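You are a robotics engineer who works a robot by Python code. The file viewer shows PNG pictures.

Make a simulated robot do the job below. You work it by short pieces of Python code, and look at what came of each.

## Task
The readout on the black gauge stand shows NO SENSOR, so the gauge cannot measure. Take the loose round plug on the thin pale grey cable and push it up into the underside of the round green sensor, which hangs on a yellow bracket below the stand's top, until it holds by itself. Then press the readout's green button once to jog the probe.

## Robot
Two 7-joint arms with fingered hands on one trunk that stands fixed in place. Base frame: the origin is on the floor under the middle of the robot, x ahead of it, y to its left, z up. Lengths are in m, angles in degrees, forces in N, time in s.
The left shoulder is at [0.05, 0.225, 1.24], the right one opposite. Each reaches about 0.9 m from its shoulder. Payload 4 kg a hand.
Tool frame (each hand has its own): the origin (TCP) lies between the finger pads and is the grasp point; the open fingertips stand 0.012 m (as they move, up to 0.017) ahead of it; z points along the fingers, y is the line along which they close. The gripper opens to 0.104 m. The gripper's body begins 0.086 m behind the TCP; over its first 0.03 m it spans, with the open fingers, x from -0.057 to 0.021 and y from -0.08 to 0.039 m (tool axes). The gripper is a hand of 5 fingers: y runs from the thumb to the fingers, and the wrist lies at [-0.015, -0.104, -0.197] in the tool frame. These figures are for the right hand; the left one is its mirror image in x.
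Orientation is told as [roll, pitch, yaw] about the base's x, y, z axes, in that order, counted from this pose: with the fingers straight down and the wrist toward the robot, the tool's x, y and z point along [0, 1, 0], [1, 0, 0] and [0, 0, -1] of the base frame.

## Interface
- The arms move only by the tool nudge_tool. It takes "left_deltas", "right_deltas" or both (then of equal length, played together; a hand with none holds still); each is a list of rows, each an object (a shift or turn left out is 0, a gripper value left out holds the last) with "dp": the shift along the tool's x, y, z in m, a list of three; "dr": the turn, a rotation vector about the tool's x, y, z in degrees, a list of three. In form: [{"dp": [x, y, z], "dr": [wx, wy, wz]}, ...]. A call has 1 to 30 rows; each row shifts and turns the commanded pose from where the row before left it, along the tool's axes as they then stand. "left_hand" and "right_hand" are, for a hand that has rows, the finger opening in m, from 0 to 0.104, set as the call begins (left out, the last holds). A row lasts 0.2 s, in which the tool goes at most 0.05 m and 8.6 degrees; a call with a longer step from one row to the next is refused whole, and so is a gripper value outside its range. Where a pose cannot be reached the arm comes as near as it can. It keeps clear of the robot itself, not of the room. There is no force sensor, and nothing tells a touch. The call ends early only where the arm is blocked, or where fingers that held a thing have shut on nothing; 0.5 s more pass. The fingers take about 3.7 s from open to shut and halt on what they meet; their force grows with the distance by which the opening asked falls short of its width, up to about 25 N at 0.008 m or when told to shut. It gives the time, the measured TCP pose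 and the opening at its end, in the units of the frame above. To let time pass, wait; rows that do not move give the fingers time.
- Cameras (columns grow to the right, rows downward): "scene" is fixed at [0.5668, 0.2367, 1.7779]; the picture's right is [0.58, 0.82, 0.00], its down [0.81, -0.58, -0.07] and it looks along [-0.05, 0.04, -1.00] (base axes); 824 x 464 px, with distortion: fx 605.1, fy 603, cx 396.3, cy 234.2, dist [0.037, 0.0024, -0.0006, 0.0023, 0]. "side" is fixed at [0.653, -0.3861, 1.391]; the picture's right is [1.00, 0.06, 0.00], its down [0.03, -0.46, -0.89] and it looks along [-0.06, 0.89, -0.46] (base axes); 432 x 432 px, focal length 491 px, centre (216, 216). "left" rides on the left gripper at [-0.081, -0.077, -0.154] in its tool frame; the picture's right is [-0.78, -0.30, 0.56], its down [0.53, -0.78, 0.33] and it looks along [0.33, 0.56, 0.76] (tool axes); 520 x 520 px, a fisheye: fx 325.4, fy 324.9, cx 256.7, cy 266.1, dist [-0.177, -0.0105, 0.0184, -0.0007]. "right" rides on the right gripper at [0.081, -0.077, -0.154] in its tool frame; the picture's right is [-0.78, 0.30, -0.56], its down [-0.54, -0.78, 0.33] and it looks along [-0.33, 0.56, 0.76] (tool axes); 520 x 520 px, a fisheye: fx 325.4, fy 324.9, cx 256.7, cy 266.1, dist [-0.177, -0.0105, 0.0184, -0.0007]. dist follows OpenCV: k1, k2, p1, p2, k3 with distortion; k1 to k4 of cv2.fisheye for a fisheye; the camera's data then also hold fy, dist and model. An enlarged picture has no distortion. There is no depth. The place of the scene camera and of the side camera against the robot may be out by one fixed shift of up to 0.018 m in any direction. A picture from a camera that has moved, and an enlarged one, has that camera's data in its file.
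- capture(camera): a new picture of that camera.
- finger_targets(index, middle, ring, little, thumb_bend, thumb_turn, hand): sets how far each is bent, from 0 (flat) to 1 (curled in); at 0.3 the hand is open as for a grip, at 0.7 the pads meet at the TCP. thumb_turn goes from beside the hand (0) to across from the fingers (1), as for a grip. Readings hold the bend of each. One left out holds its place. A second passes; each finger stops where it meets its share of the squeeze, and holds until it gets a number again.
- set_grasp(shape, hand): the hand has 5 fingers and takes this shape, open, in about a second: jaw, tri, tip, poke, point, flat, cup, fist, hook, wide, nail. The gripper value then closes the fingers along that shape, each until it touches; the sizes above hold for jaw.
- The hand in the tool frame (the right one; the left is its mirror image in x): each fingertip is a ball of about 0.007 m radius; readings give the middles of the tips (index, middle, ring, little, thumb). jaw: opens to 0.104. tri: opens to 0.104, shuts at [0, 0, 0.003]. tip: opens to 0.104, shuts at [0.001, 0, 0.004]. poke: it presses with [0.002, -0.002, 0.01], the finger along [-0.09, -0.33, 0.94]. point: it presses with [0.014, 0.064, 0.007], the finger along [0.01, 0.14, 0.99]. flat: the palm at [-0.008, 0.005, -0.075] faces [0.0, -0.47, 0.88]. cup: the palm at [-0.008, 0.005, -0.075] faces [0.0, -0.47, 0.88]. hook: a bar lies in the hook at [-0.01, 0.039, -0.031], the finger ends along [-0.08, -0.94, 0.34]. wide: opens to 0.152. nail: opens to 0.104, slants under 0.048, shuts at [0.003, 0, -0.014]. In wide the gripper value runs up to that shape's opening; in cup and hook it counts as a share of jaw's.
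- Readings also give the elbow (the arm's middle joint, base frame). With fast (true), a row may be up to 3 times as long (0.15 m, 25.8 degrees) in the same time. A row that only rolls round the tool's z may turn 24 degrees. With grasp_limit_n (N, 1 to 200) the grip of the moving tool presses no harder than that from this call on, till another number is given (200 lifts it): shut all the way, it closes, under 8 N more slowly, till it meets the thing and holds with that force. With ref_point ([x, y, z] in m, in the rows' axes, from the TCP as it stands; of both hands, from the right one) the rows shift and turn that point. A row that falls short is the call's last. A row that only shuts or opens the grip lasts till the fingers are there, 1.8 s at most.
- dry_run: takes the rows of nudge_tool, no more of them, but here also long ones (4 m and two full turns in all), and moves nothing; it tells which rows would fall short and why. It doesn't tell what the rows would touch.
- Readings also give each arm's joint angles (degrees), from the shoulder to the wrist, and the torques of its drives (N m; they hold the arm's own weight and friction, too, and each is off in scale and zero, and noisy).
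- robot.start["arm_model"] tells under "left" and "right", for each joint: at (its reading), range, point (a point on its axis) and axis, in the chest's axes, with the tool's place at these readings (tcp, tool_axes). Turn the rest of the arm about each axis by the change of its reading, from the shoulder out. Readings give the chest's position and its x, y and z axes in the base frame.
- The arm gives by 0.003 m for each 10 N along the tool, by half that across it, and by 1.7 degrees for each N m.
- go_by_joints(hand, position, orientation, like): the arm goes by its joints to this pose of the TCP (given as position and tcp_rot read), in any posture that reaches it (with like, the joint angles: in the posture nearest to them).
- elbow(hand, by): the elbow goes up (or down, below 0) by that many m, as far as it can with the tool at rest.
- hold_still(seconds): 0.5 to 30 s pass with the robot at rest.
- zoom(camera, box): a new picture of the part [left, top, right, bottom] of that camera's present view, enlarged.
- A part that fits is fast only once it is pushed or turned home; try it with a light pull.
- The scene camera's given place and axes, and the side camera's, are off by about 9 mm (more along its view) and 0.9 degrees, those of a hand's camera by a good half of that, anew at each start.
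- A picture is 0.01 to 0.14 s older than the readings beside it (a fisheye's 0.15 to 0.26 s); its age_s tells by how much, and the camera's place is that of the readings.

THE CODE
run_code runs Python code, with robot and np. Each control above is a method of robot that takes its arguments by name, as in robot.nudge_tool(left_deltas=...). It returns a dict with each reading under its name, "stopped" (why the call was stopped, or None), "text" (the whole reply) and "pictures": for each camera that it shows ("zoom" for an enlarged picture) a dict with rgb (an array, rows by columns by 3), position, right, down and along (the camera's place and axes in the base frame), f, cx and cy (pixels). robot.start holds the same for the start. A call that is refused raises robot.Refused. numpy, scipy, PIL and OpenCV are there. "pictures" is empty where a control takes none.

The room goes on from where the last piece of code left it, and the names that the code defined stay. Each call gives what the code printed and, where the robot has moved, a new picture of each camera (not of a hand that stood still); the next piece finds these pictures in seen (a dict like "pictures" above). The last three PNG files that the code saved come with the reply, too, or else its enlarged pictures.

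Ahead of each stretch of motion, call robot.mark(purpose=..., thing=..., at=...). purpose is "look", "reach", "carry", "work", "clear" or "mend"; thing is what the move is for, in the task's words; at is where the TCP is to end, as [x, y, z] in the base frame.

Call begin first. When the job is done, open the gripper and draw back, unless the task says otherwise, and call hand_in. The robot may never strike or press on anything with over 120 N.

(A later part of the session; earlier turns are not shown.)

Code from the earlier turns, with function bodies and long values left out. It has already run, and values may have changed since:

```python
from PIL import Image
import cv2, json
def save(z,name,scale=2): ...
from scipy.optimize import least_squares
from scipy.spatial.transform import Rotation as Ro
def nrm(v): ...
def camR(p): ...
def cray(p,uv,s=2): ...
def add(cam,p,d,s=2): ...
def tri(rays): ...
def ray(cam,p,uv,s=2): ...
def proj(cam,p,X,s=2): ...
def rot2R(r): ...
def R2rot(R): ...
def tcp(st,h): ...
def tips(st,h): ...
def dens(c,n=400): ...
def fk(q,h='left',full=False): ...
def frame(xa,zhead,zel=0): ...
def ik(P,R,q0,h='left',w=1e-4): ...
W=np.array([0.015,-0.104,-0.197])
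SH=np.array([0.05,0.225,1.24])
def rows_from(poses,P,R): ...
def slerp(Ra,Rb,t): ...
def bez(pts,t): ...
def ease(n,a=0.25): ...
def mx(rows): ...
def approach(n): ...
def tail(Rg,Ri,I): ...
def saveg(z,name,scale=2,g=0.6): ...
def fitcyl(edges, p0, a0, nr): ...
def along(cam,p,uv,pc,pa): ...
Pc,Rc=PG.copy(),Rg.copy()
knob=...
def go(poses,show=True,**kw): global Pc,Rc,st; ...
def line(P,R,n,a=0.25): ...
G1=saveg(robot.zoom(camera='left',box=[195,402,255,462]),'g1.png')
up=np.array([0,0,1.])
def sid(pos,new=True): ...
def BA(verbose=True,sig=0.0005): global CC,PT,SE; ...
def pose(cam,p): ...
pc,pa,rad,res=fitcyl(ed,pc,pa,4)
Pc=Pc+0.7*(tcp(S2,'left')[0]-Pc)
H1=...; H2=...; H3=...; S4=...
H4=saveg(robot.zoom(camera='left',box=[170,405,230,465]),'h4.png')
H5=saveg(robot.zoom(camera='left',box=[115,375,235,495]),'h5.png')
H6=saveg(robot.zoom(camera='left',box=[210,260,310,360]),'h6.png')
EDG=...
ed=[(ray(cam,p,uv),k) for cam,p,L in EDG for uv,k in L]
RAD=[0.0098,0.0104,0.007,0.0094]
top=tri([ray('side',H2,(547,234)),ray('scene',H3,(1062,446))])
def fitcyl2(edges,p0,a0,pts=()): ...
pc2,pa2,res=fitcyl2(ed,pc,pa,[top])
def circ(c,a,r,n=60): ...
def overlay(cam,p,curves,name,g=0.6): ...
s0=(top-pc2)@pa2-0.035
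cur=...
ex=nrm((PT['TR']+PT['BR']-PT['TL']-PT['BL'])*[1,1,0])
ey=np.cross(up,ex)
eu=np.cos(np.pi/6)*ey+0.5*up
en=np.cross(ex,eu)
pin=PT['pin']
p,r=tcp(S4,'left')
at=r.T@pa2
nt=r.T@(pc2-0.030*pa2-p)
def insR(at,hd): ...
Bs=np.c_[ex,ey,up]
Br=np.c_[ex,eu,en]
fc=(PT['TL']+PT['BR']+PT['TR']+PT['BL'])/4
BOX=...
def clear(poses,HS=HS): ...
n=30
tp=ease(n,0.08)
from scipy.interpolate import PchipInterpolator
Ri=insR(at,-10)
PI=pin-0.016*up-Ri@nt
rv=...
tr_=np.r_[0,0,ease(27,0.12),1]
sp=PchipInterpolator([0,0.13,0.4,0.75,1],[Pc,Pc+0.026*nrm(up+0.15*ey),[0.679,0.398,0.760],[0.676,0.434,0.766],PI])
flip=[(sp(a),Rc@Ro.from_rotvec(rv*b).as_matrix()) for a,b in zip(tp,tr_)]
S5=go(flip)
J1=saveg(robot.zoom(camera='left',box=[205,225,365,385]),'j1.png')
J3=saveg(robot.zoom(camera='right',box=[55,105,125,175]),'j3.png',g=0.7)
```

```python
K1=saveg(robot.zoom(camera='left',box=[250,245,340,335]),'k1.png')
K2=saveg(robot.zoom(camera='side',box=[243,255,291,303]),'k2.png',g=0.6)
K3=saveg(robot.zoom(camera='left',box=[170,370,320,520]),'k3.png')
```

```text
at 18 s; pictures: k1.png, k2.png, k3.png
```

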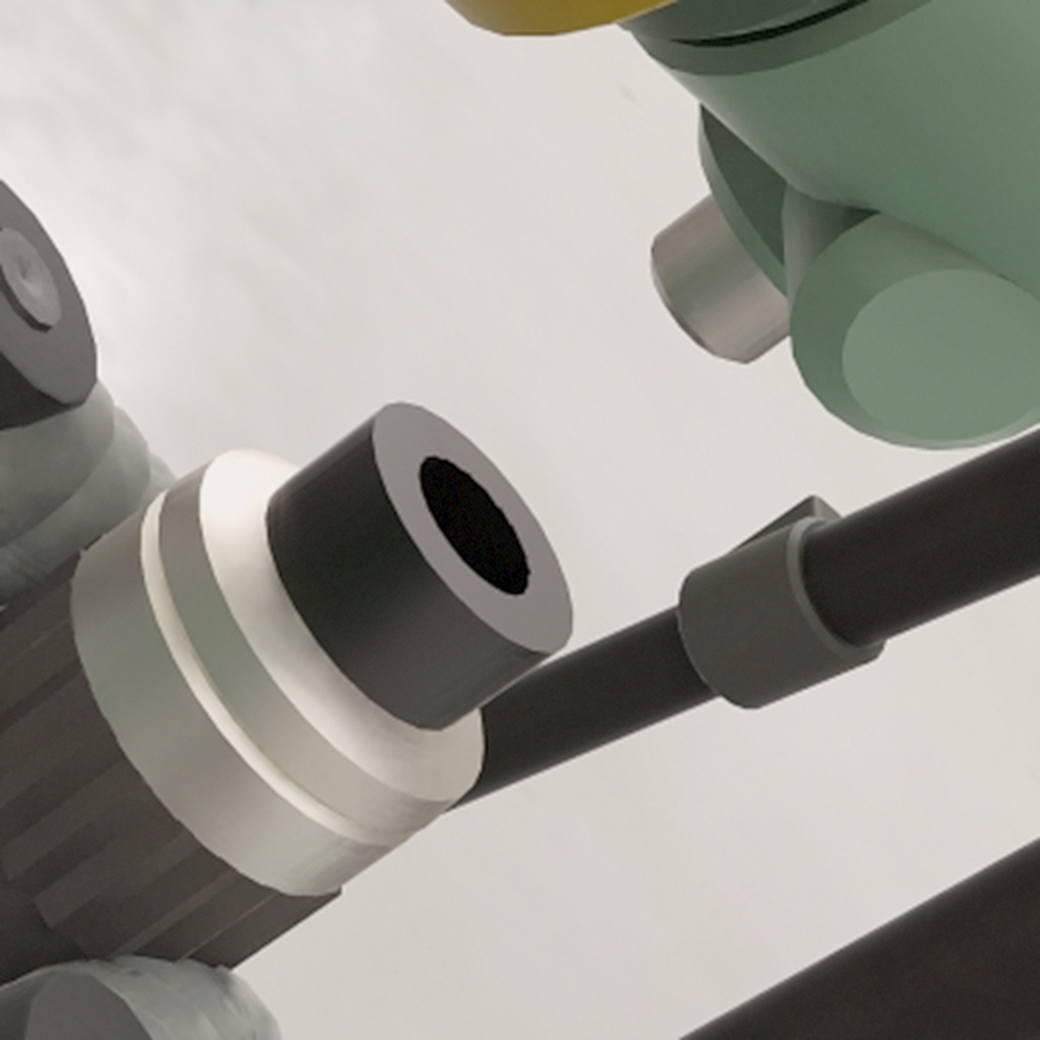

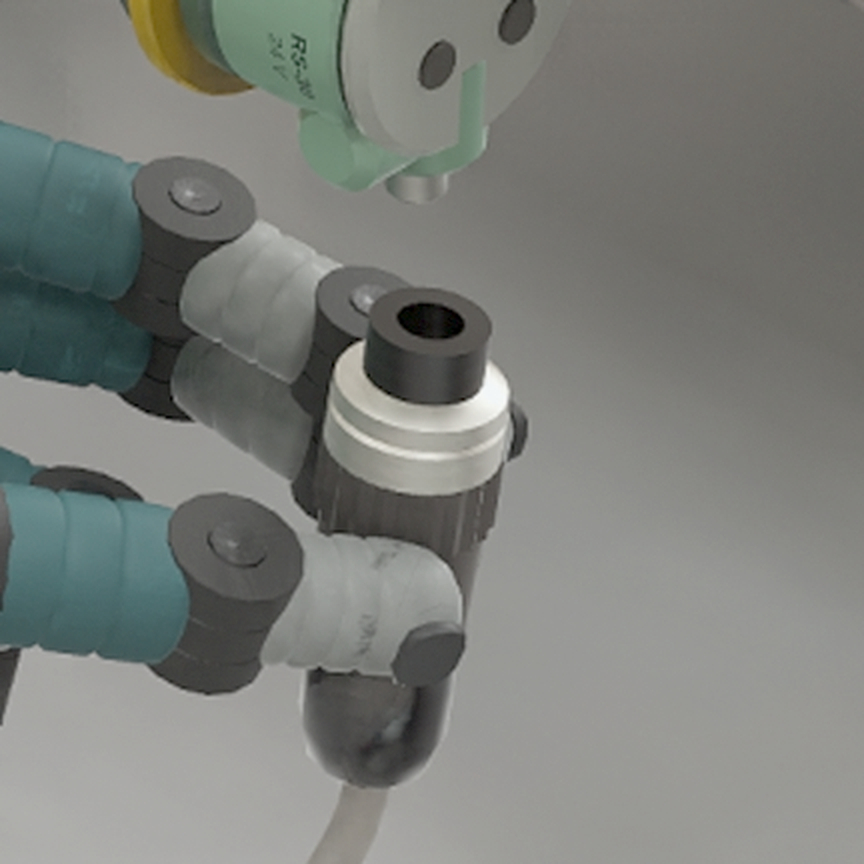

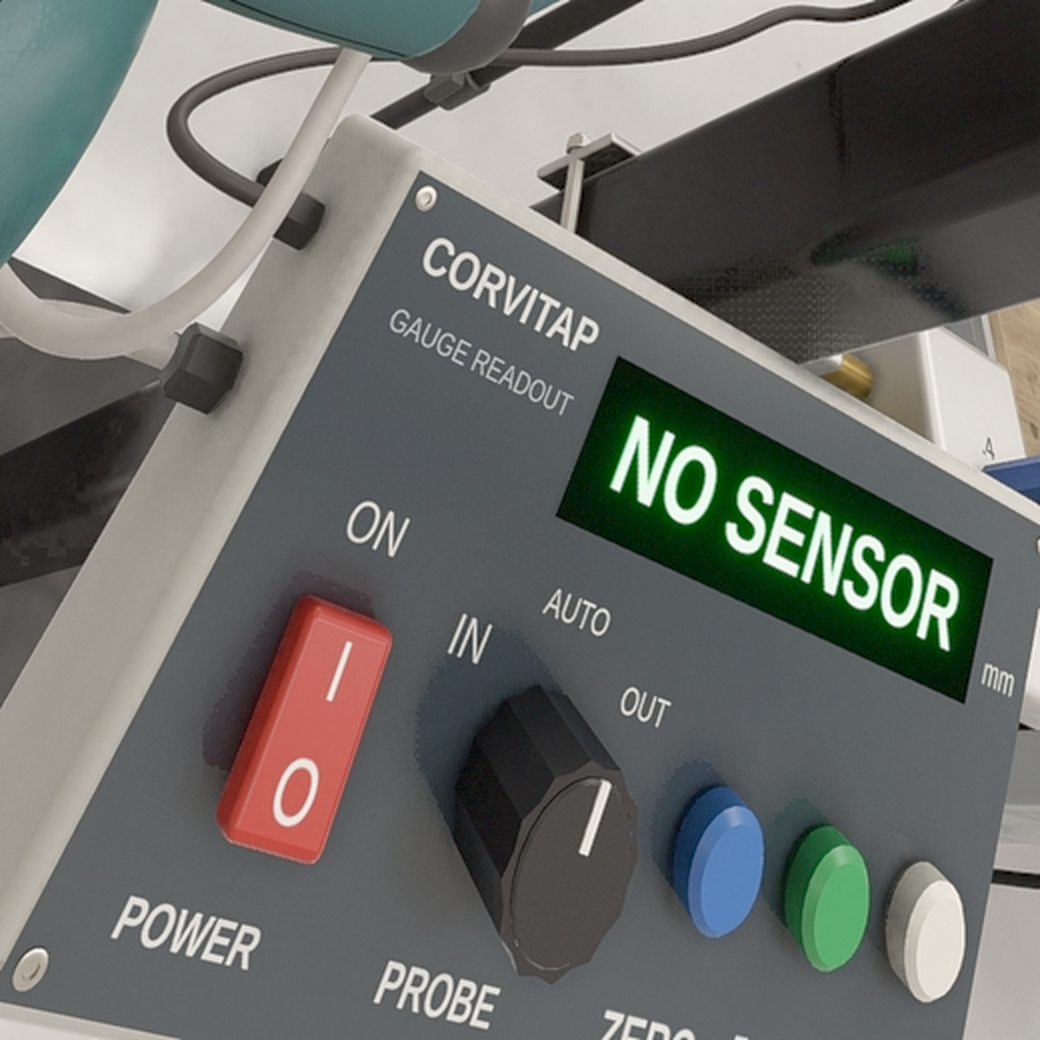

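```python
add('left',K3,dict(TL=(426,197),BL=(30,970),dTL=(619,357),dBL=(556,516),dTR=(993,559),dBR=(965,703),O=(296,792),blue=(725,872),green=(836,910),white=(939,940)))
add('left',K1,dict(pin=(697,304),nose5=(472.5,528)))
add('left',J1,dict(stub=(783,312)))
add('side',K2,dict(pin=(417.5,190),nose5=(430,321.5),h1=(437,65),h2=(517,19)))
add('right',J3,dict(nose5=(609,548),TL=(655,868)))
BA()
pin=PT['pin'];nose=PT['nose5'];print('nose-pin',nose-pin)
EDG=(('left',K1,[((90,547),1),((140,510),1),((210,461),1),((340,884),1),((420,830),1),((300,469),2),((375,415),2),((480,707),2),((540,665),2)]),
     ('left',J1,[((170,553),3),((250,483),0)]),
     ('side',K2,[((324,436),1),((329,400),1),((510,410),1),((506,455),1),((366,335),2),((489,345),2),((303,705),3),((449,710),3)]))
ed=[(ray(cam,p,uv),k) for cam,p,L in EDG for uv,k in L]
RAD=[0.0098,0.0104,0.007,0.0094,0.0086];ed[-1]=(ed[-1][0],4);ed[-2]=(ed[-2][0],4)
pc5,pa5,res=fitcyl2(ed,nose,-up,[nose]);print(pc5,pa5,res)
p,r=tcp(S5,'left');print('in tool',r.T@(nose-p),r.T@pa5)
def plugcur(nose,a): return [circ(nose+s*a,a,r_) for s,r_ in ((0,0.0037),(0,0.007),(0.008,0.007),(0.0095,0.0103),(0.018,0.0104),(0.065,0.004))]
def pincur(): return [circ(pin+s*up,up,r_) for s,r_ in ((0.0005,0.0035),(0.006,0.0035),(0.007,0.008))]
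cur=plugcur(nose,pa5)+pincur()
overlay('left',K1,cur,'o1.png');overlay('side',K2,cur,'o2.png');overlay('left',H4,pincur(),'o3.png')
```

```text
scene [ 0.0083  0.006  -0.0074] [ 0.0226 -1.0907  0.2388]
side [ 0.0078  0.005  -0.0002] [0.2324 0.0955 0.003 ]
left [0.0022 0.0035 0.0027] [-0.4973  0.0658  0.2532]
right [-0.0019  0.0011  0.0043] [-0.8032  0.2388 -0.0162]
stn [0.3448 0.2561 1.3318] [-0.559   0.1593 -0.1308] [ 0.0219 -0.0223  0.0682]
stn [0.4417 0.0394 1.3558] [ 0.2932  0.0287 -0.2093] [-0.0354 -0.0021 -0.0279]
stn [0.454  0.2253 0.6656] [-0.2528 -0.4881  0.1086] [ 0.0286 -0.0521  0.0138]
stn [0.5064 0.2806 0.6433] [-0.6445  0.5239 -0.0386] [0.0195 0.0113 0.008 ]
stn [0.5315 0.3106 0.6374] [ 0.2721 -0.5333  0.3723] [ 0.0175  0.0364 -0.0049]
stn [0.5659 0.4301 0.8882] [ 0.7687  0.2831 -0.1094] [-0.0047 -0.0103 -0.0392]
TL [0.7057 0.4328 0.7107] [('si', 0.5), ('sc', 0.6), ('le', 0.3), ('le', 1.3), ('le', 0.7), ('le', 1.1), ('ri', 0.8)]
BL [0.6402 0.3609 0.6547] [('si', 0.7), ('le', 1.2), ('ri', 0.4), ('sc', 1.1), ('le', 0.4), ('le', 0.6), ('le', 0.2), ('le', 0.3)]
TR [0.8622 0.2903 0.7113] [('si', 0.1), ('le', 0.7), ('ri', 0.6), ('sc', 0.8), ('le', 0.2)]
BR [0.7969 0.2182 0.6551] [('si', 0.5), ('le', 0.8), ('ri', 0.1), ('sc', 0.4), ('le', 0.4)]
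dTL [0.7443 0.3878 0.7066] [('si', 1.3), ('le', 1.1), ('ri', 0.6), ('sc', 0.9), ('le', 0.8), ('le', 2.4), ('le', 0.8), ('le', 1.3)]
dBL [0.7267 0.3692 0.692 ] [('si', 0.9), ('le', 0.7), ('ri', 1.3), ('sc', 1.1), ('le', 1.7), ('le', 2.6), ('le', 2.1)]
dTR [0.8434 0.2974 0.7072] [('si', 0.3), ('le', 1.3), ('ri', 0.8), ('sc', 0.6), ('le', 0.3)]
dBR [0.8265 0.2783 0.6925] [('si', 0.5), ('le', 0.8), ('ri', 0.3), ('sc', 0.8), ('le', 0.4)]
blue [0.7501 0.2983 0.6793] [('si', 1.3), ('le', 0.8), ('ri', 0.5), ('sc', 0.3), ('le', 1.5), ('le', 3.2)]
green [0.7745 0.276  0.6795] [('si', 0.8), ('le', 0.7), ('ri', 0.5), ('sc', 0.3), ('le', 1.1), ('le', 2.1)]
white [0.7991 0.2537 0.6799] [('si', 0.5), ('le', 1.5), ('ri', 1.2), ('sc', 0.7), ('le', 0.9), ('le', 1.6)]
O [0.6706 0.3617 0.6803] [('si', 0.6), ('le', 0.6), ('ri', 0.8), ('sc', 0.6), ('le', 0.2), ('le', 0.3)]
cFLt [0.6733 0.4771 0.9411] [('sc', 1.3), ('le', 0.3), ('ri', 0.5), ('si', 0.5), ('le', 1.0), ('le', 1.0), ('le', 0.6)]
cFLb [0.6732 0.4769 0.916 ] [('sc', 1.4), ('le', 1.0), ('ri', 0.7), ('si', 0.3), ('le', 1.9), ('le', 1.1), ('le', 1.0)]
ptip [0.6419 0.521  0.9545] [('sc', 0.5), ('ri', 0.6), ('le', 0.8), ('le', 0.6), ('le', 0.3)]
ptop [0.6897 0.3882 0.7496] [('sc', 4.7), ('si', 0.6), ('le', 2.4), ('ri', 0.7)]
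led [0.7192 0.4741 0.8635] [('ri', 0.2), ('si', 0.3)]
h1 [0.7145 0.4686 0.8489] [('ri', 0.5), ('si', 0.3), ('si', 0.4)]
h2 [0.7239 0.479  0.849 ] [('ri', 0.6), ('si', 0.2), ('si', 0.5)]
pin [0.7135 0.4798 0.8248] [('le', 0.5), ('si', 0.4), ('le', 0.3), ('le', 0.3), ('si', 0.6)]
stub [0.7025 0.4677 0.838 ] [('le', 0.3), ('le', 0.2), ('le', 0.1)]
scr [0.7453 0.4676 0.9053] [('le', 1.1), ('le', 1.2)]
nose5 [0.7159 0.4783 0.8078] [('le', 0.2), ('si', 0.8), ('ri', 0.3)]
rth None [('si', 0.3)]
lth None [('si', 0.8)]
lix None [('sc', 0.9)]
rix None [('sc', 0.8)]
th1 None [('si', 1.7), ('sc', 0.3)]
mi1 None [('si', 2.4), ('sc', 0.7)]
li1 None [('sc', 0.8)]
ix2 None [('le', 0.9)]
mi2 None [('le', 0.7)]
th2 None [('le', 3.0)]
nose-pin [ 0.0024 -0.0014 -0.017 ]
[0.716  0.4784 0.8078] [-0.0711 -0.022  -0.9972] [ 0.1161  0.0547 -0.1391 -0.0241  0.0078  0.2636  0.1558  0.1888  0.1839 -0.1436  0.1419  0.0983  0.0846  0.1657  0.4644  0.2346  0.0682  0.0736 -0.0317
  0.0437 -0.1073 -0.0007]
in tool [-0.029  -0.0029 -0.002 ] [ 0.9925 -0.0097  0.1219]
at 18 s; pictures: o1.png, o2.png, o3.png
```

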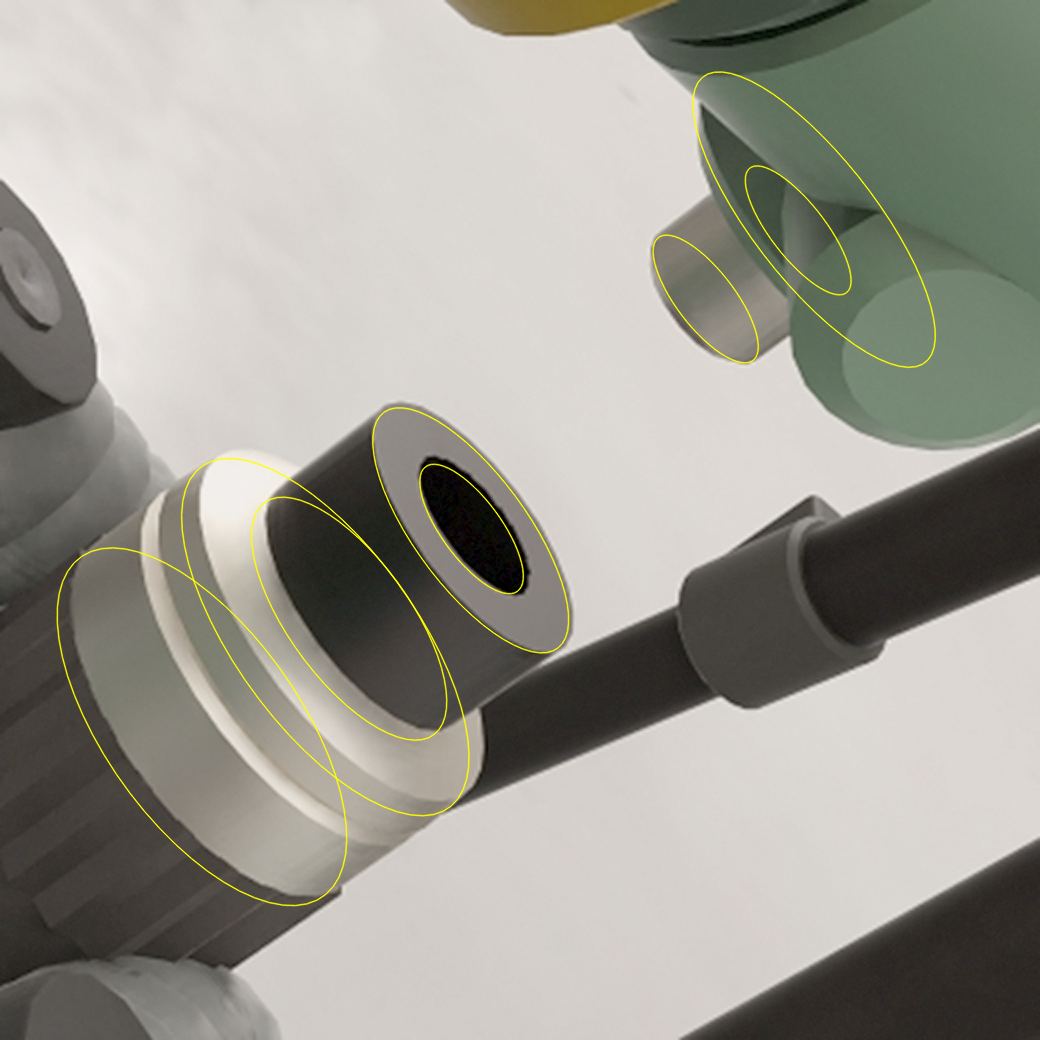

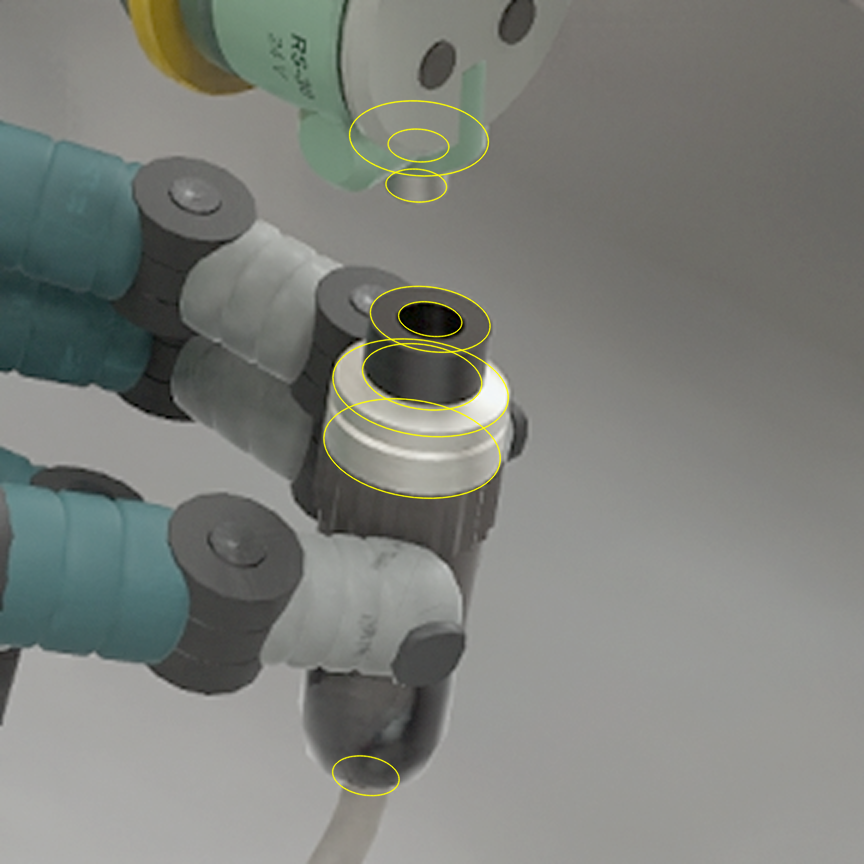

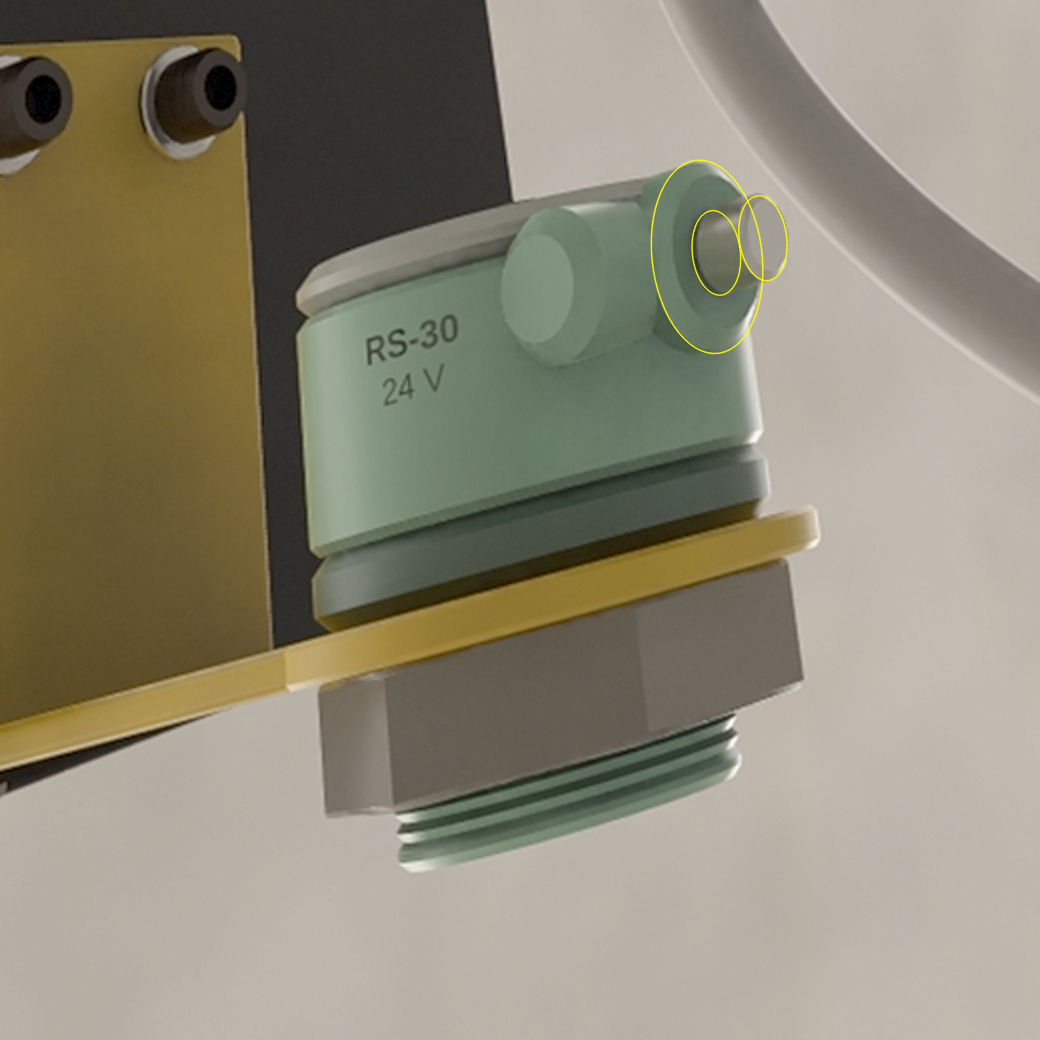

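```python
v=np.cross(pa5,-up);dR=Ro.from_rotvec(nrm(v)*np.arcsin(np.linalg.norm(v))).as_matrix()
p,r=tcp(S5,'left')
pn=pin-0.0035*up-dR@(nose-p)
T=Pc+(pn-p);RT=dR@Rc;print(T,np.linalg.norm(T+RT@W-SH))
robot.mark(purpose='carry',thing='the loose round plug',at=[float(v) for v in pn])
S6=go(line(T,RT,5))
def shots():
    a=saveg(robot.zoom(camera='left',box=[262,237,342,317]),'k1.png')
    b=saveg(robot.zoom(camera='side',box=[243,250,291,298]),'k2.png',g=0.6)
    c=saveg(robot.zoom(camera='left',box=[195,215,365,385]),'k3.png')
    return a,b,c
L1,L2,L3=shots()
```

```text
[0.7119 0.481  0.7918] 0.6568954887343251
(5, np.float64(0.003573154110519438), np.float64(1.1233290890012568)) stopped None pos [0.7139 0.4828 0.7921] err mm [1.9618 1.8061 0.2551] rot err [-0.0438 -0.0713 -0.2059] open 0.0137
[29.7, 26.5, -30.3, 36.5, 86.0, 31.3, 48.2] [14.16, 6.0, 3.22, 4.28, -0.41, 0.92, 0.05] [[-0.0071, 0.0126, 0.0039], [0.0099, 0.0133, 0.0031], [0.0252, -0.0046, -0.066], [0.0371, -0.0057, -0.0699], [0.0016, -0.0157, 0.0015]]
at 19 s; pictures: scene, left, side, k1.png, k2.png, k3.png
```

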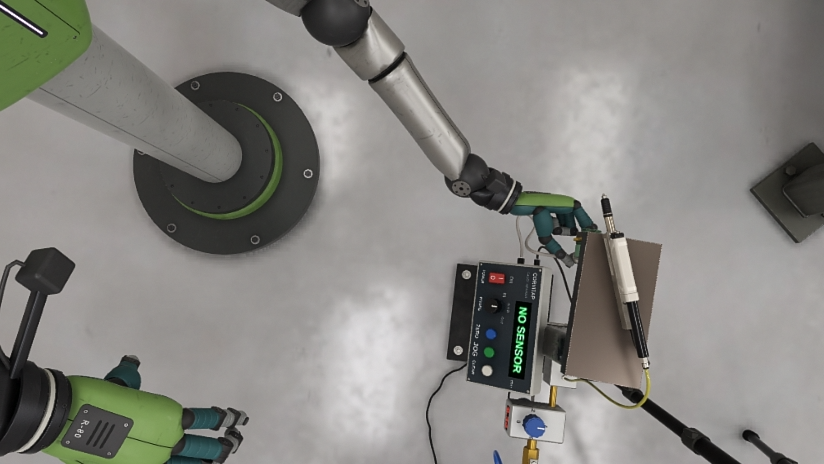

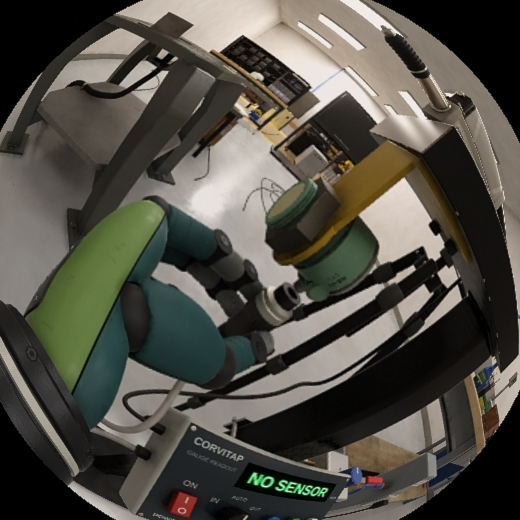

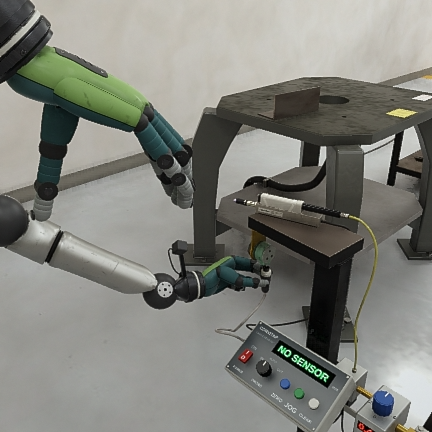

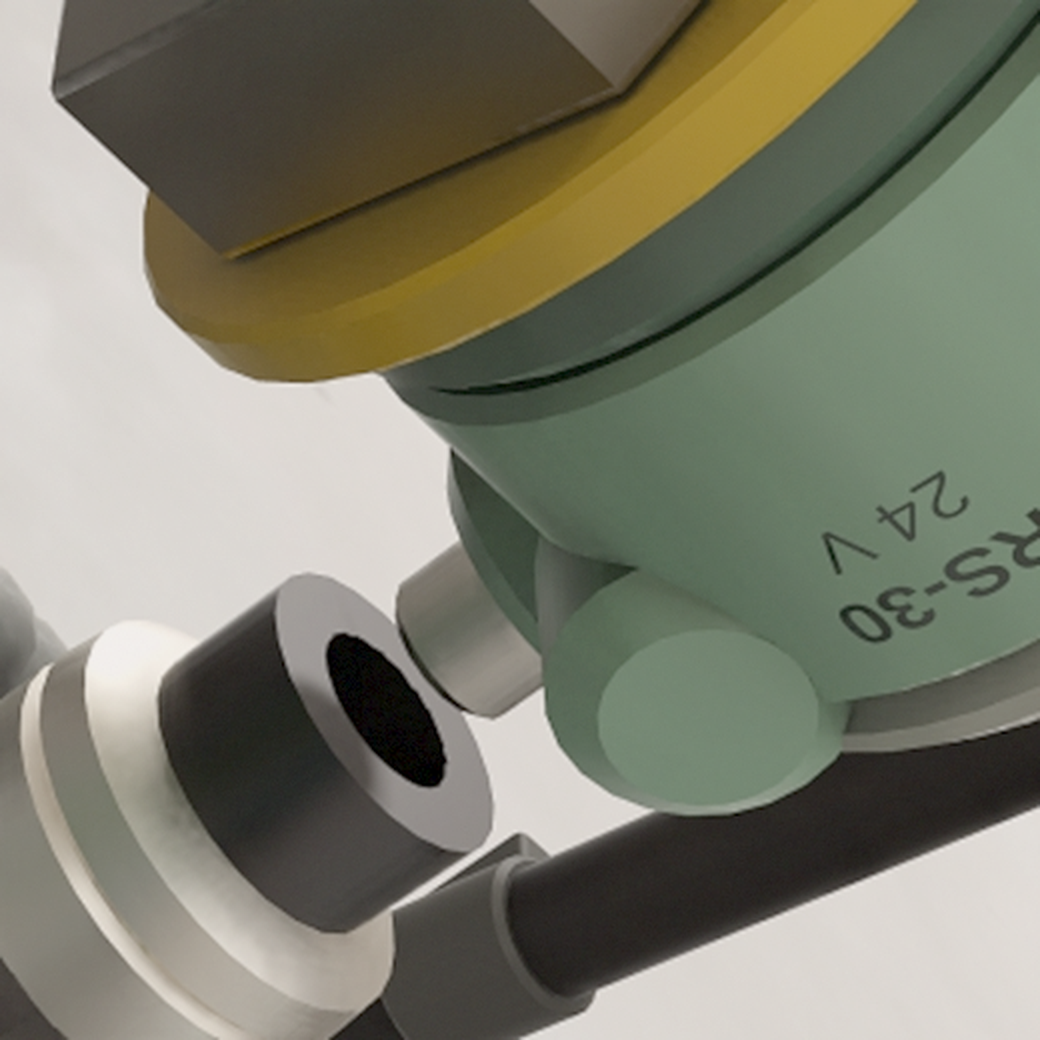

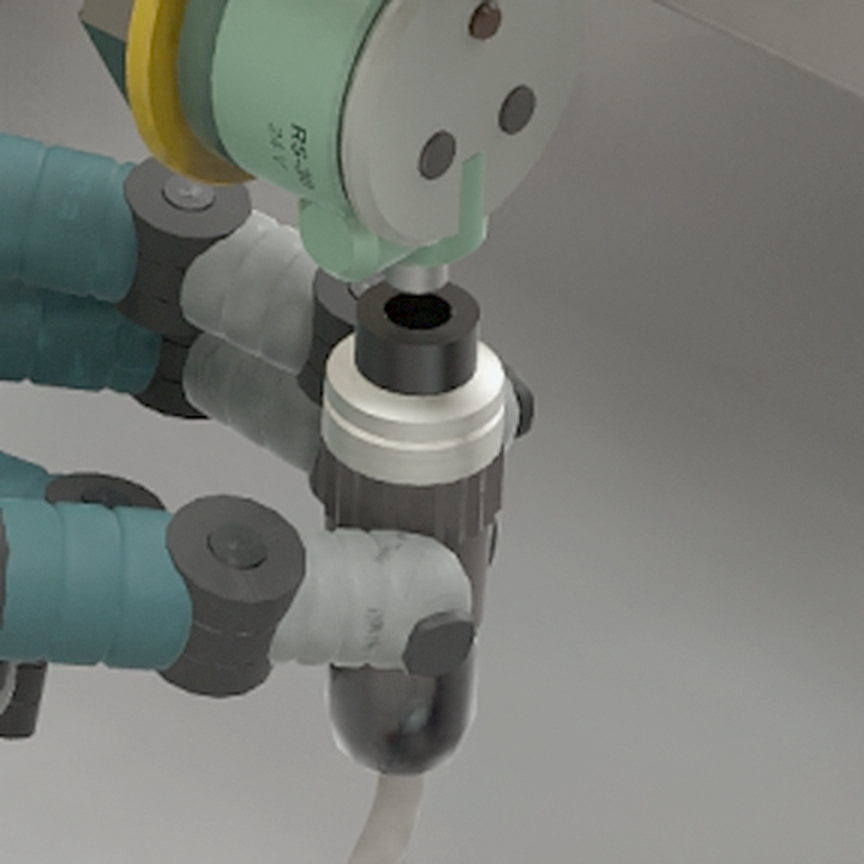

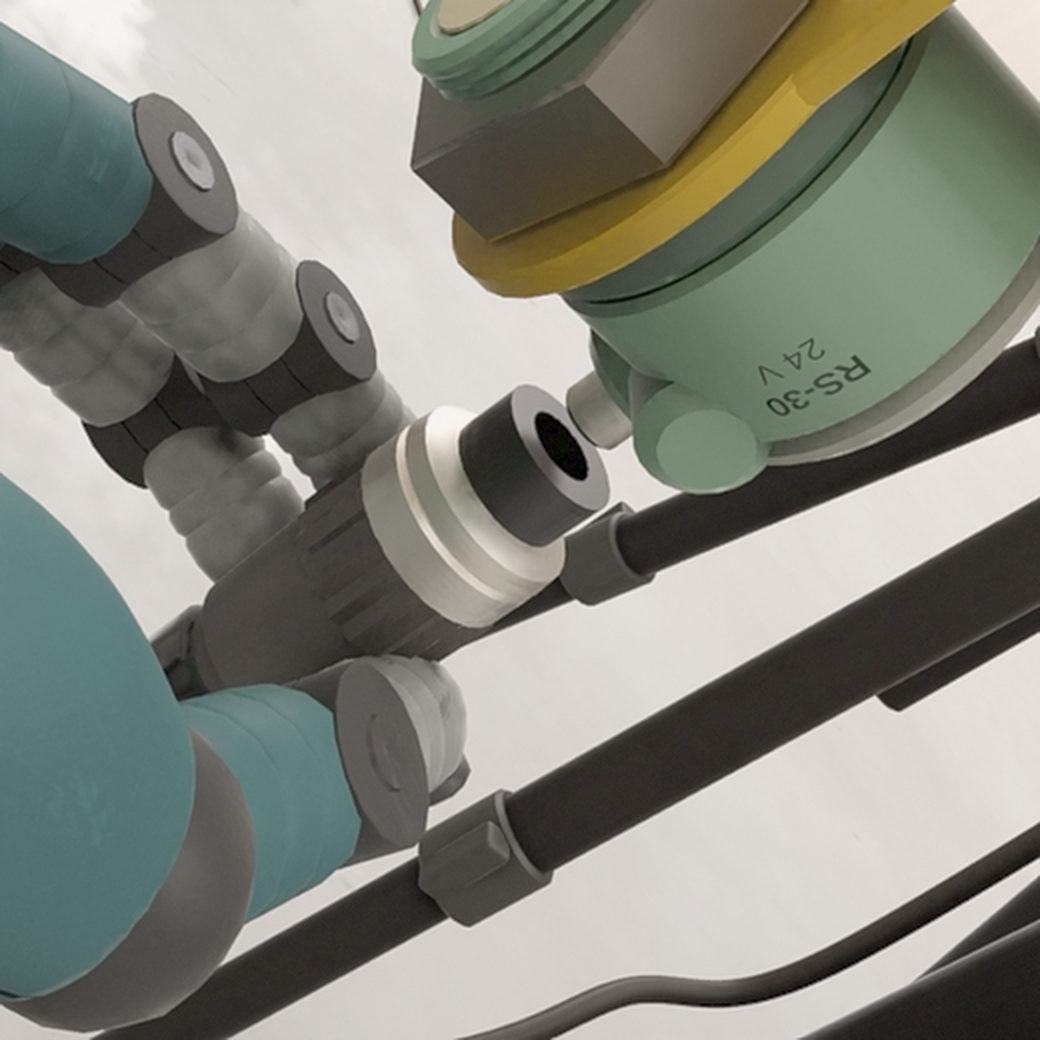

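```python
def rel(a,b,pl,nl,ns,ps=(417.5,280)):
    P=tri([ray('left',a,pl),ray('side',b,ps)]);N=tri([ray('left',a,nl),ray('side',b,ns)])
    print('pin',P,'nose-pin mm',(N-P)*1000,'reproj',proj('left',a,[P,N]).ravel(),proj('side',b,[P,N]).ravel());return P,N
P6,N6=rel(L1,L2,(443,654),(384.5,712.5),(418.5,312))
EDG=(('left',L3,[((372,453),1),((428,415),1),((490,626),1),((553,580),1),((475,420),2),((513,391),2),((560,540),2),((598,514),2),((219,581),3),((302,512),0)]),
     ('side',L2,[((322,430),1),((324,385),1),((506,385),1),((504,440),1),((356,335),2),((479,335),2),((328,700),4),((476,700),4)]))
ed=[(ray(cam,p,uv),k) for cam,p,L in EDG for uv,k in L]
print(fitcyl2(ed,N6,-up))
```

```text
pin [0.7135 0.4788 0.8248] nose-pin mm [ 0.2916 -0.5518 -3.9726] reproj [447.0771 646.2212 387.9948 705.9583] [416.8691 283.2674 417.9034 314.7704]
(array([0.7138, 0.4779, 0.8209]), array([ 0.0133,  0.0176, -0.9998]), array([ 0.1964, -0.0765,  0.2027, -0.208 ,  0.1492,  0.2671,  0.319 ,  0.2564, -0.1095,  0.1807,  0.1987,  0.1543,  0.1234,  0.1961,  0.0601,  0.1391,  0.1375,
        0.1603]))
at 19 s; pictures: none, as the robot has not moved
```

```python
p,r=tcp(S6,'left')
c=np.array([-0.0003,0.00055,0])
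robot.mark(purpose='work',thing='the round plug, pushed up into the green sensor',at=[float(v) for v in p+c+0.0105*up])
B6=Pc+c
S7=go([(B6+h*up,Rc) for h in (0.001,0.0025,0.004,0.0055,0.007,0.0085,0.0097,0.0105)])
M1,M2,M3=shots()
```

```text
(8, np.float64(0.0015000000000000568), np.float64(0.0)) stopped None pos [0.7133 0.4835 0.7971] err mm [ 1.6618  1.9561 -5.2449] rot err [-0.1716  0.3571 -0.1042] open 0.0133
[28.0, 27.2, -27.8, 40.4, 88.7, 29.9, 43.5] [19.03, 7.06, 4.37, 9.53, -1.04, 1.91, 0.24] [[-0.0092, 0.0126, 0.004], [0.0101, 0.0143, 0.0026], [0.0252, -0.0046, -0.066], [0.0371, -0.0057, -0.0699], [0.0036, -0.0153, 0.0021]]
at 21 s; pictures: scene, left, side, k1.png, k2.png, k3.png
```

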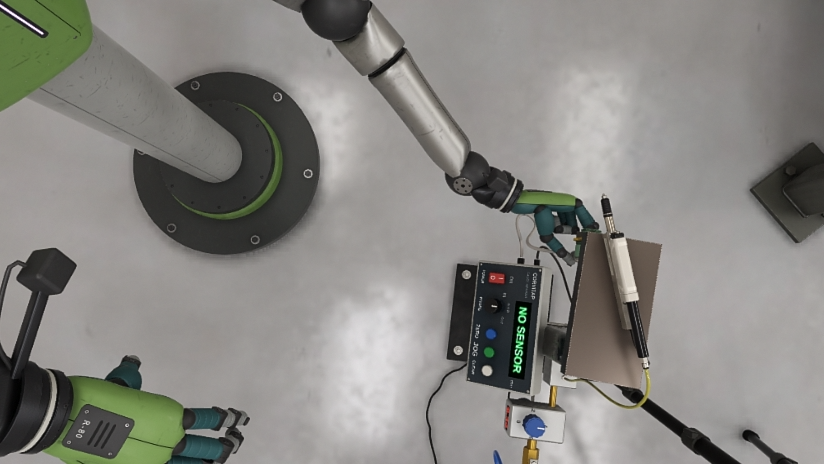

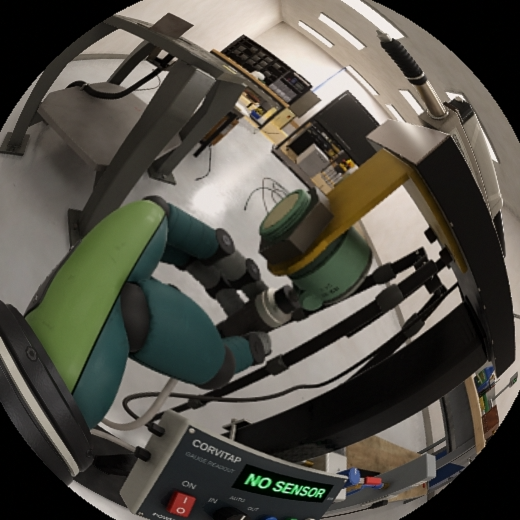

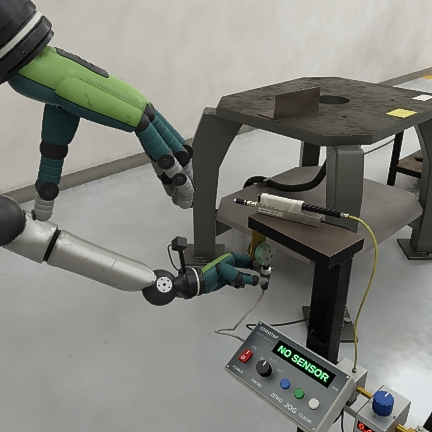

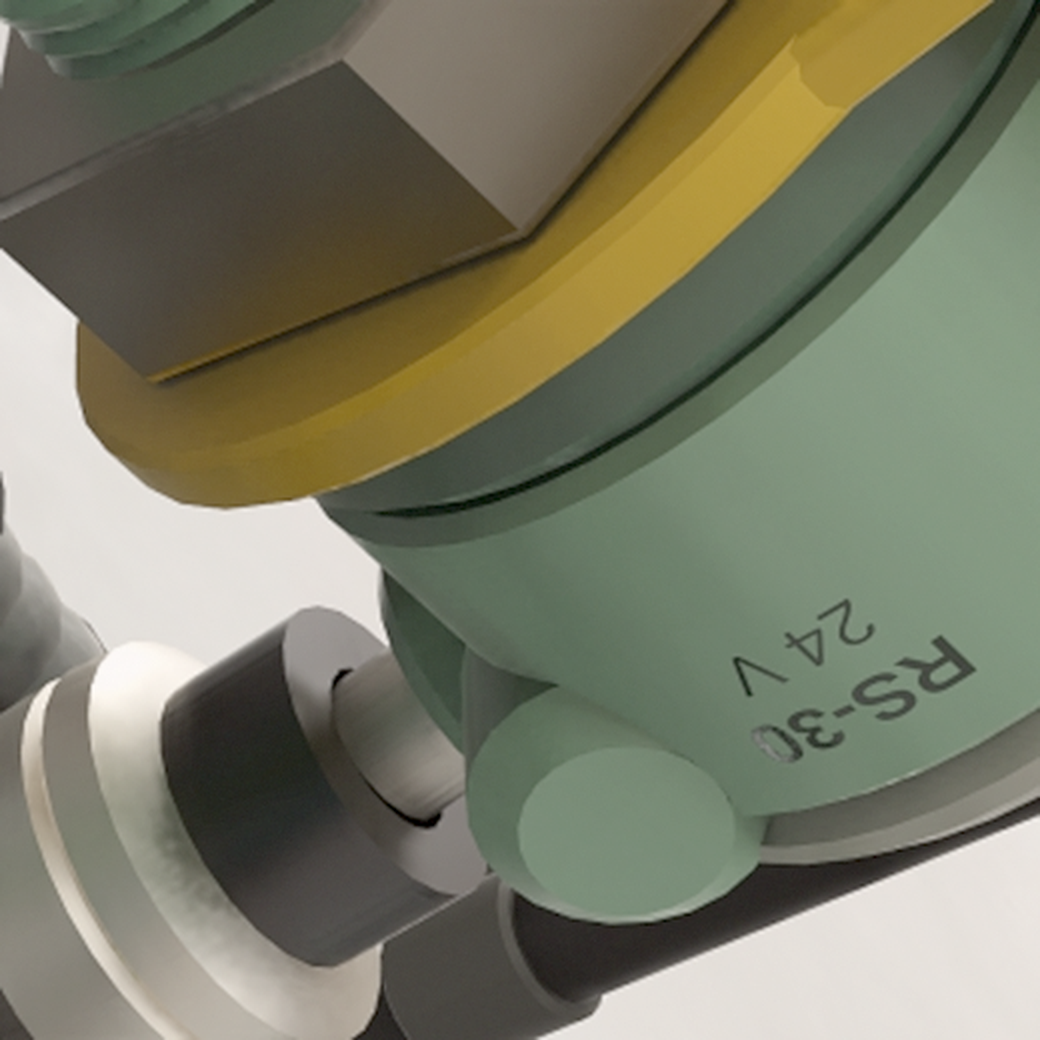

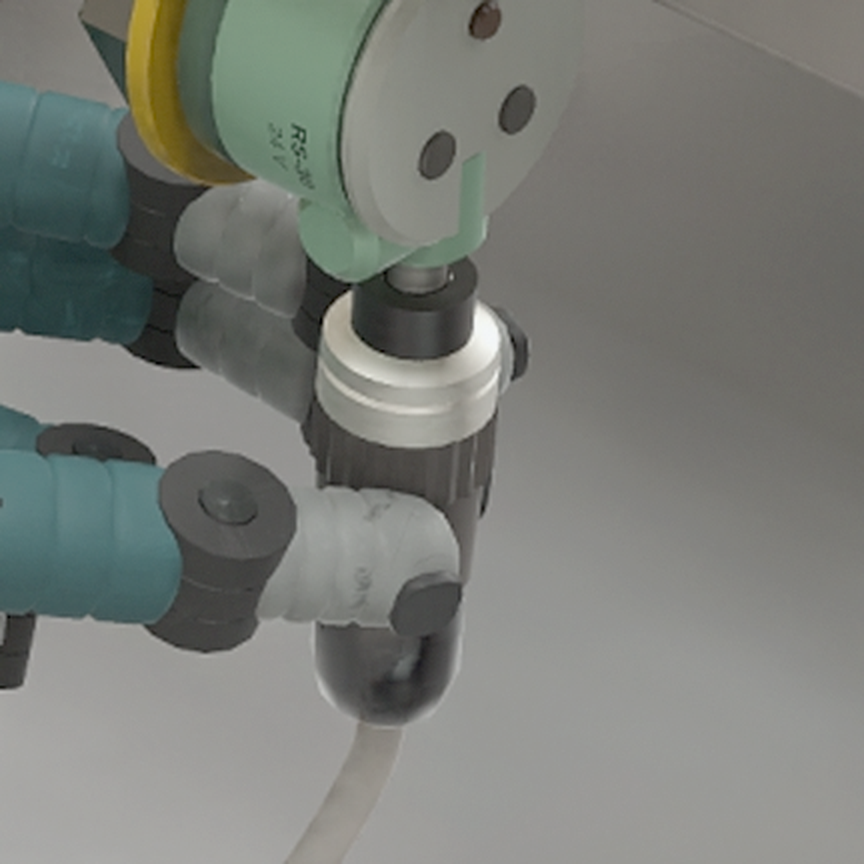

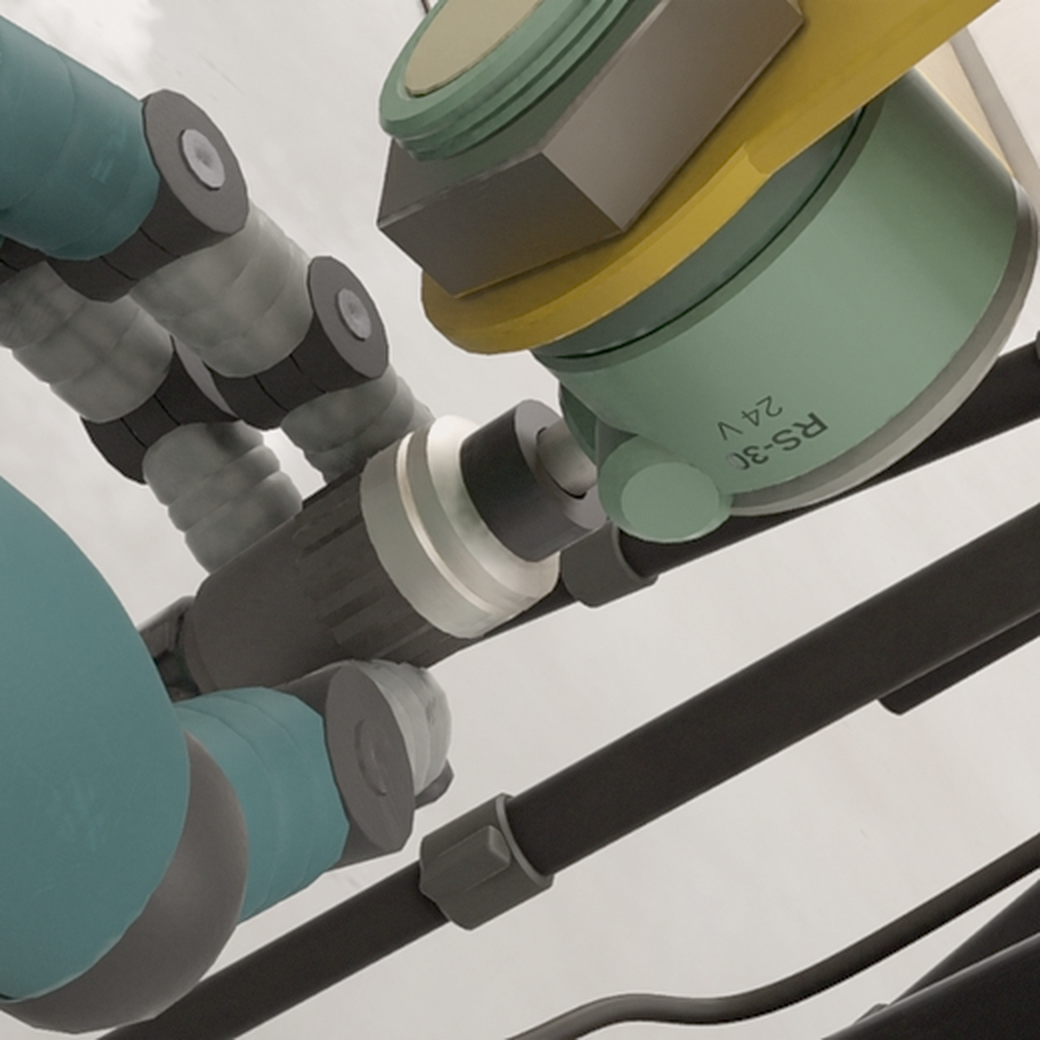

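```python
def jac(q):
    P,R=fk(q);J=[]
    for i in range(7):
        q2=np.array(q,float);q2[i]+=0.01;P2,R2=fk(q2);J.append(np.r_[P2-P,Ro.from_matrix(R2@R.T).as_rotvec()]/np.radians(0.01))
    return np.array(J)
def force(s,s0):
    d=np.array(s['left_joint torques'])-np.array(s0['left_joint torques']);J=jac(s['left_joint angles']);w=1/np.array([.5,.5,.3,.3,.1,.1,.1])
    return np.linalg.lstsq(J[:,:3]*w[:,None],d*w,rcond=None)[0]
print('force on the world',force(S7,S6))
# pin position in this picture from the stub's end face
dl=np.array([626,830])-proj('left',M1,PT['stub'])[0];dl6=np.array([708,716])-proj('left',L1,PT['stub'])[0]
print('check L1 pin',proj('left',L1,pin)[0]+dl6)
pl=proj('left',M1,pin)[0]+dl;print(pl)
P7,N7=rel(M1,M2,pl,(389,749),(414,278))
EDG=(('left',M3,[((372,459),1),((432,422),1),((484,635),1),((545,594),1),((478,430),2),((520,404),2),((552,555),2),((595,528),2),((212,574),3),((300,511),0)]),
     ('side',M2,[((315,390),1),((319,345),1),((501,350),1),((498,400),1),((352,305),2),((475,305),2),((315,655),4),((463,655),4)]))
ed=[(ray(cam,p,uv),k) for cam,p,L in EDG for uv,k in L]
print(fitcyl2(ed,N7,-up))
im=Image.fromarray((255*(M1['rgb']/255.)**0.5).astype(np.uint8)).crop((120,280,280,460)).resize((960,1080),Image.LANCZOS);im.save('m1.png')
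im=Image.fromarray((255*(M2['rgb']/255.)**0.45).astype(np.uint8)).crop((165,105,255,185)).resize((1080,960),Image.LANCZOS);im.save('m2.png')
```

```text
force on the world [-1.403  -3.4339  9.7142]
check L1 pin [443.6901 660.3837]
[378.9752 753.7813]
pin [0.7137 0.4796 0.8256] nose-pin mm [-0.4115 -0.2872  0.605 ] reproj [371.488  767.3105 379.998  765.3152] [418.8898 274.232  415.651  271.0694]
(array([0.7133, 0.4798, 0.8262]), array([-0.0065,  0.0658, -0.9978]), array([ 0.0222, -0.1389,  0.2784, -0.2771,  0.109 ,  0.0535,  0.1743, -0.0032, -0.0038,  0.1535,  0.303 ,  0.1664,  0.1251,  0.2184,  0.0416,  0.1417,  0.1308,
        0.1816]))
at 21 s; pictures: m1.png, m2.png
```

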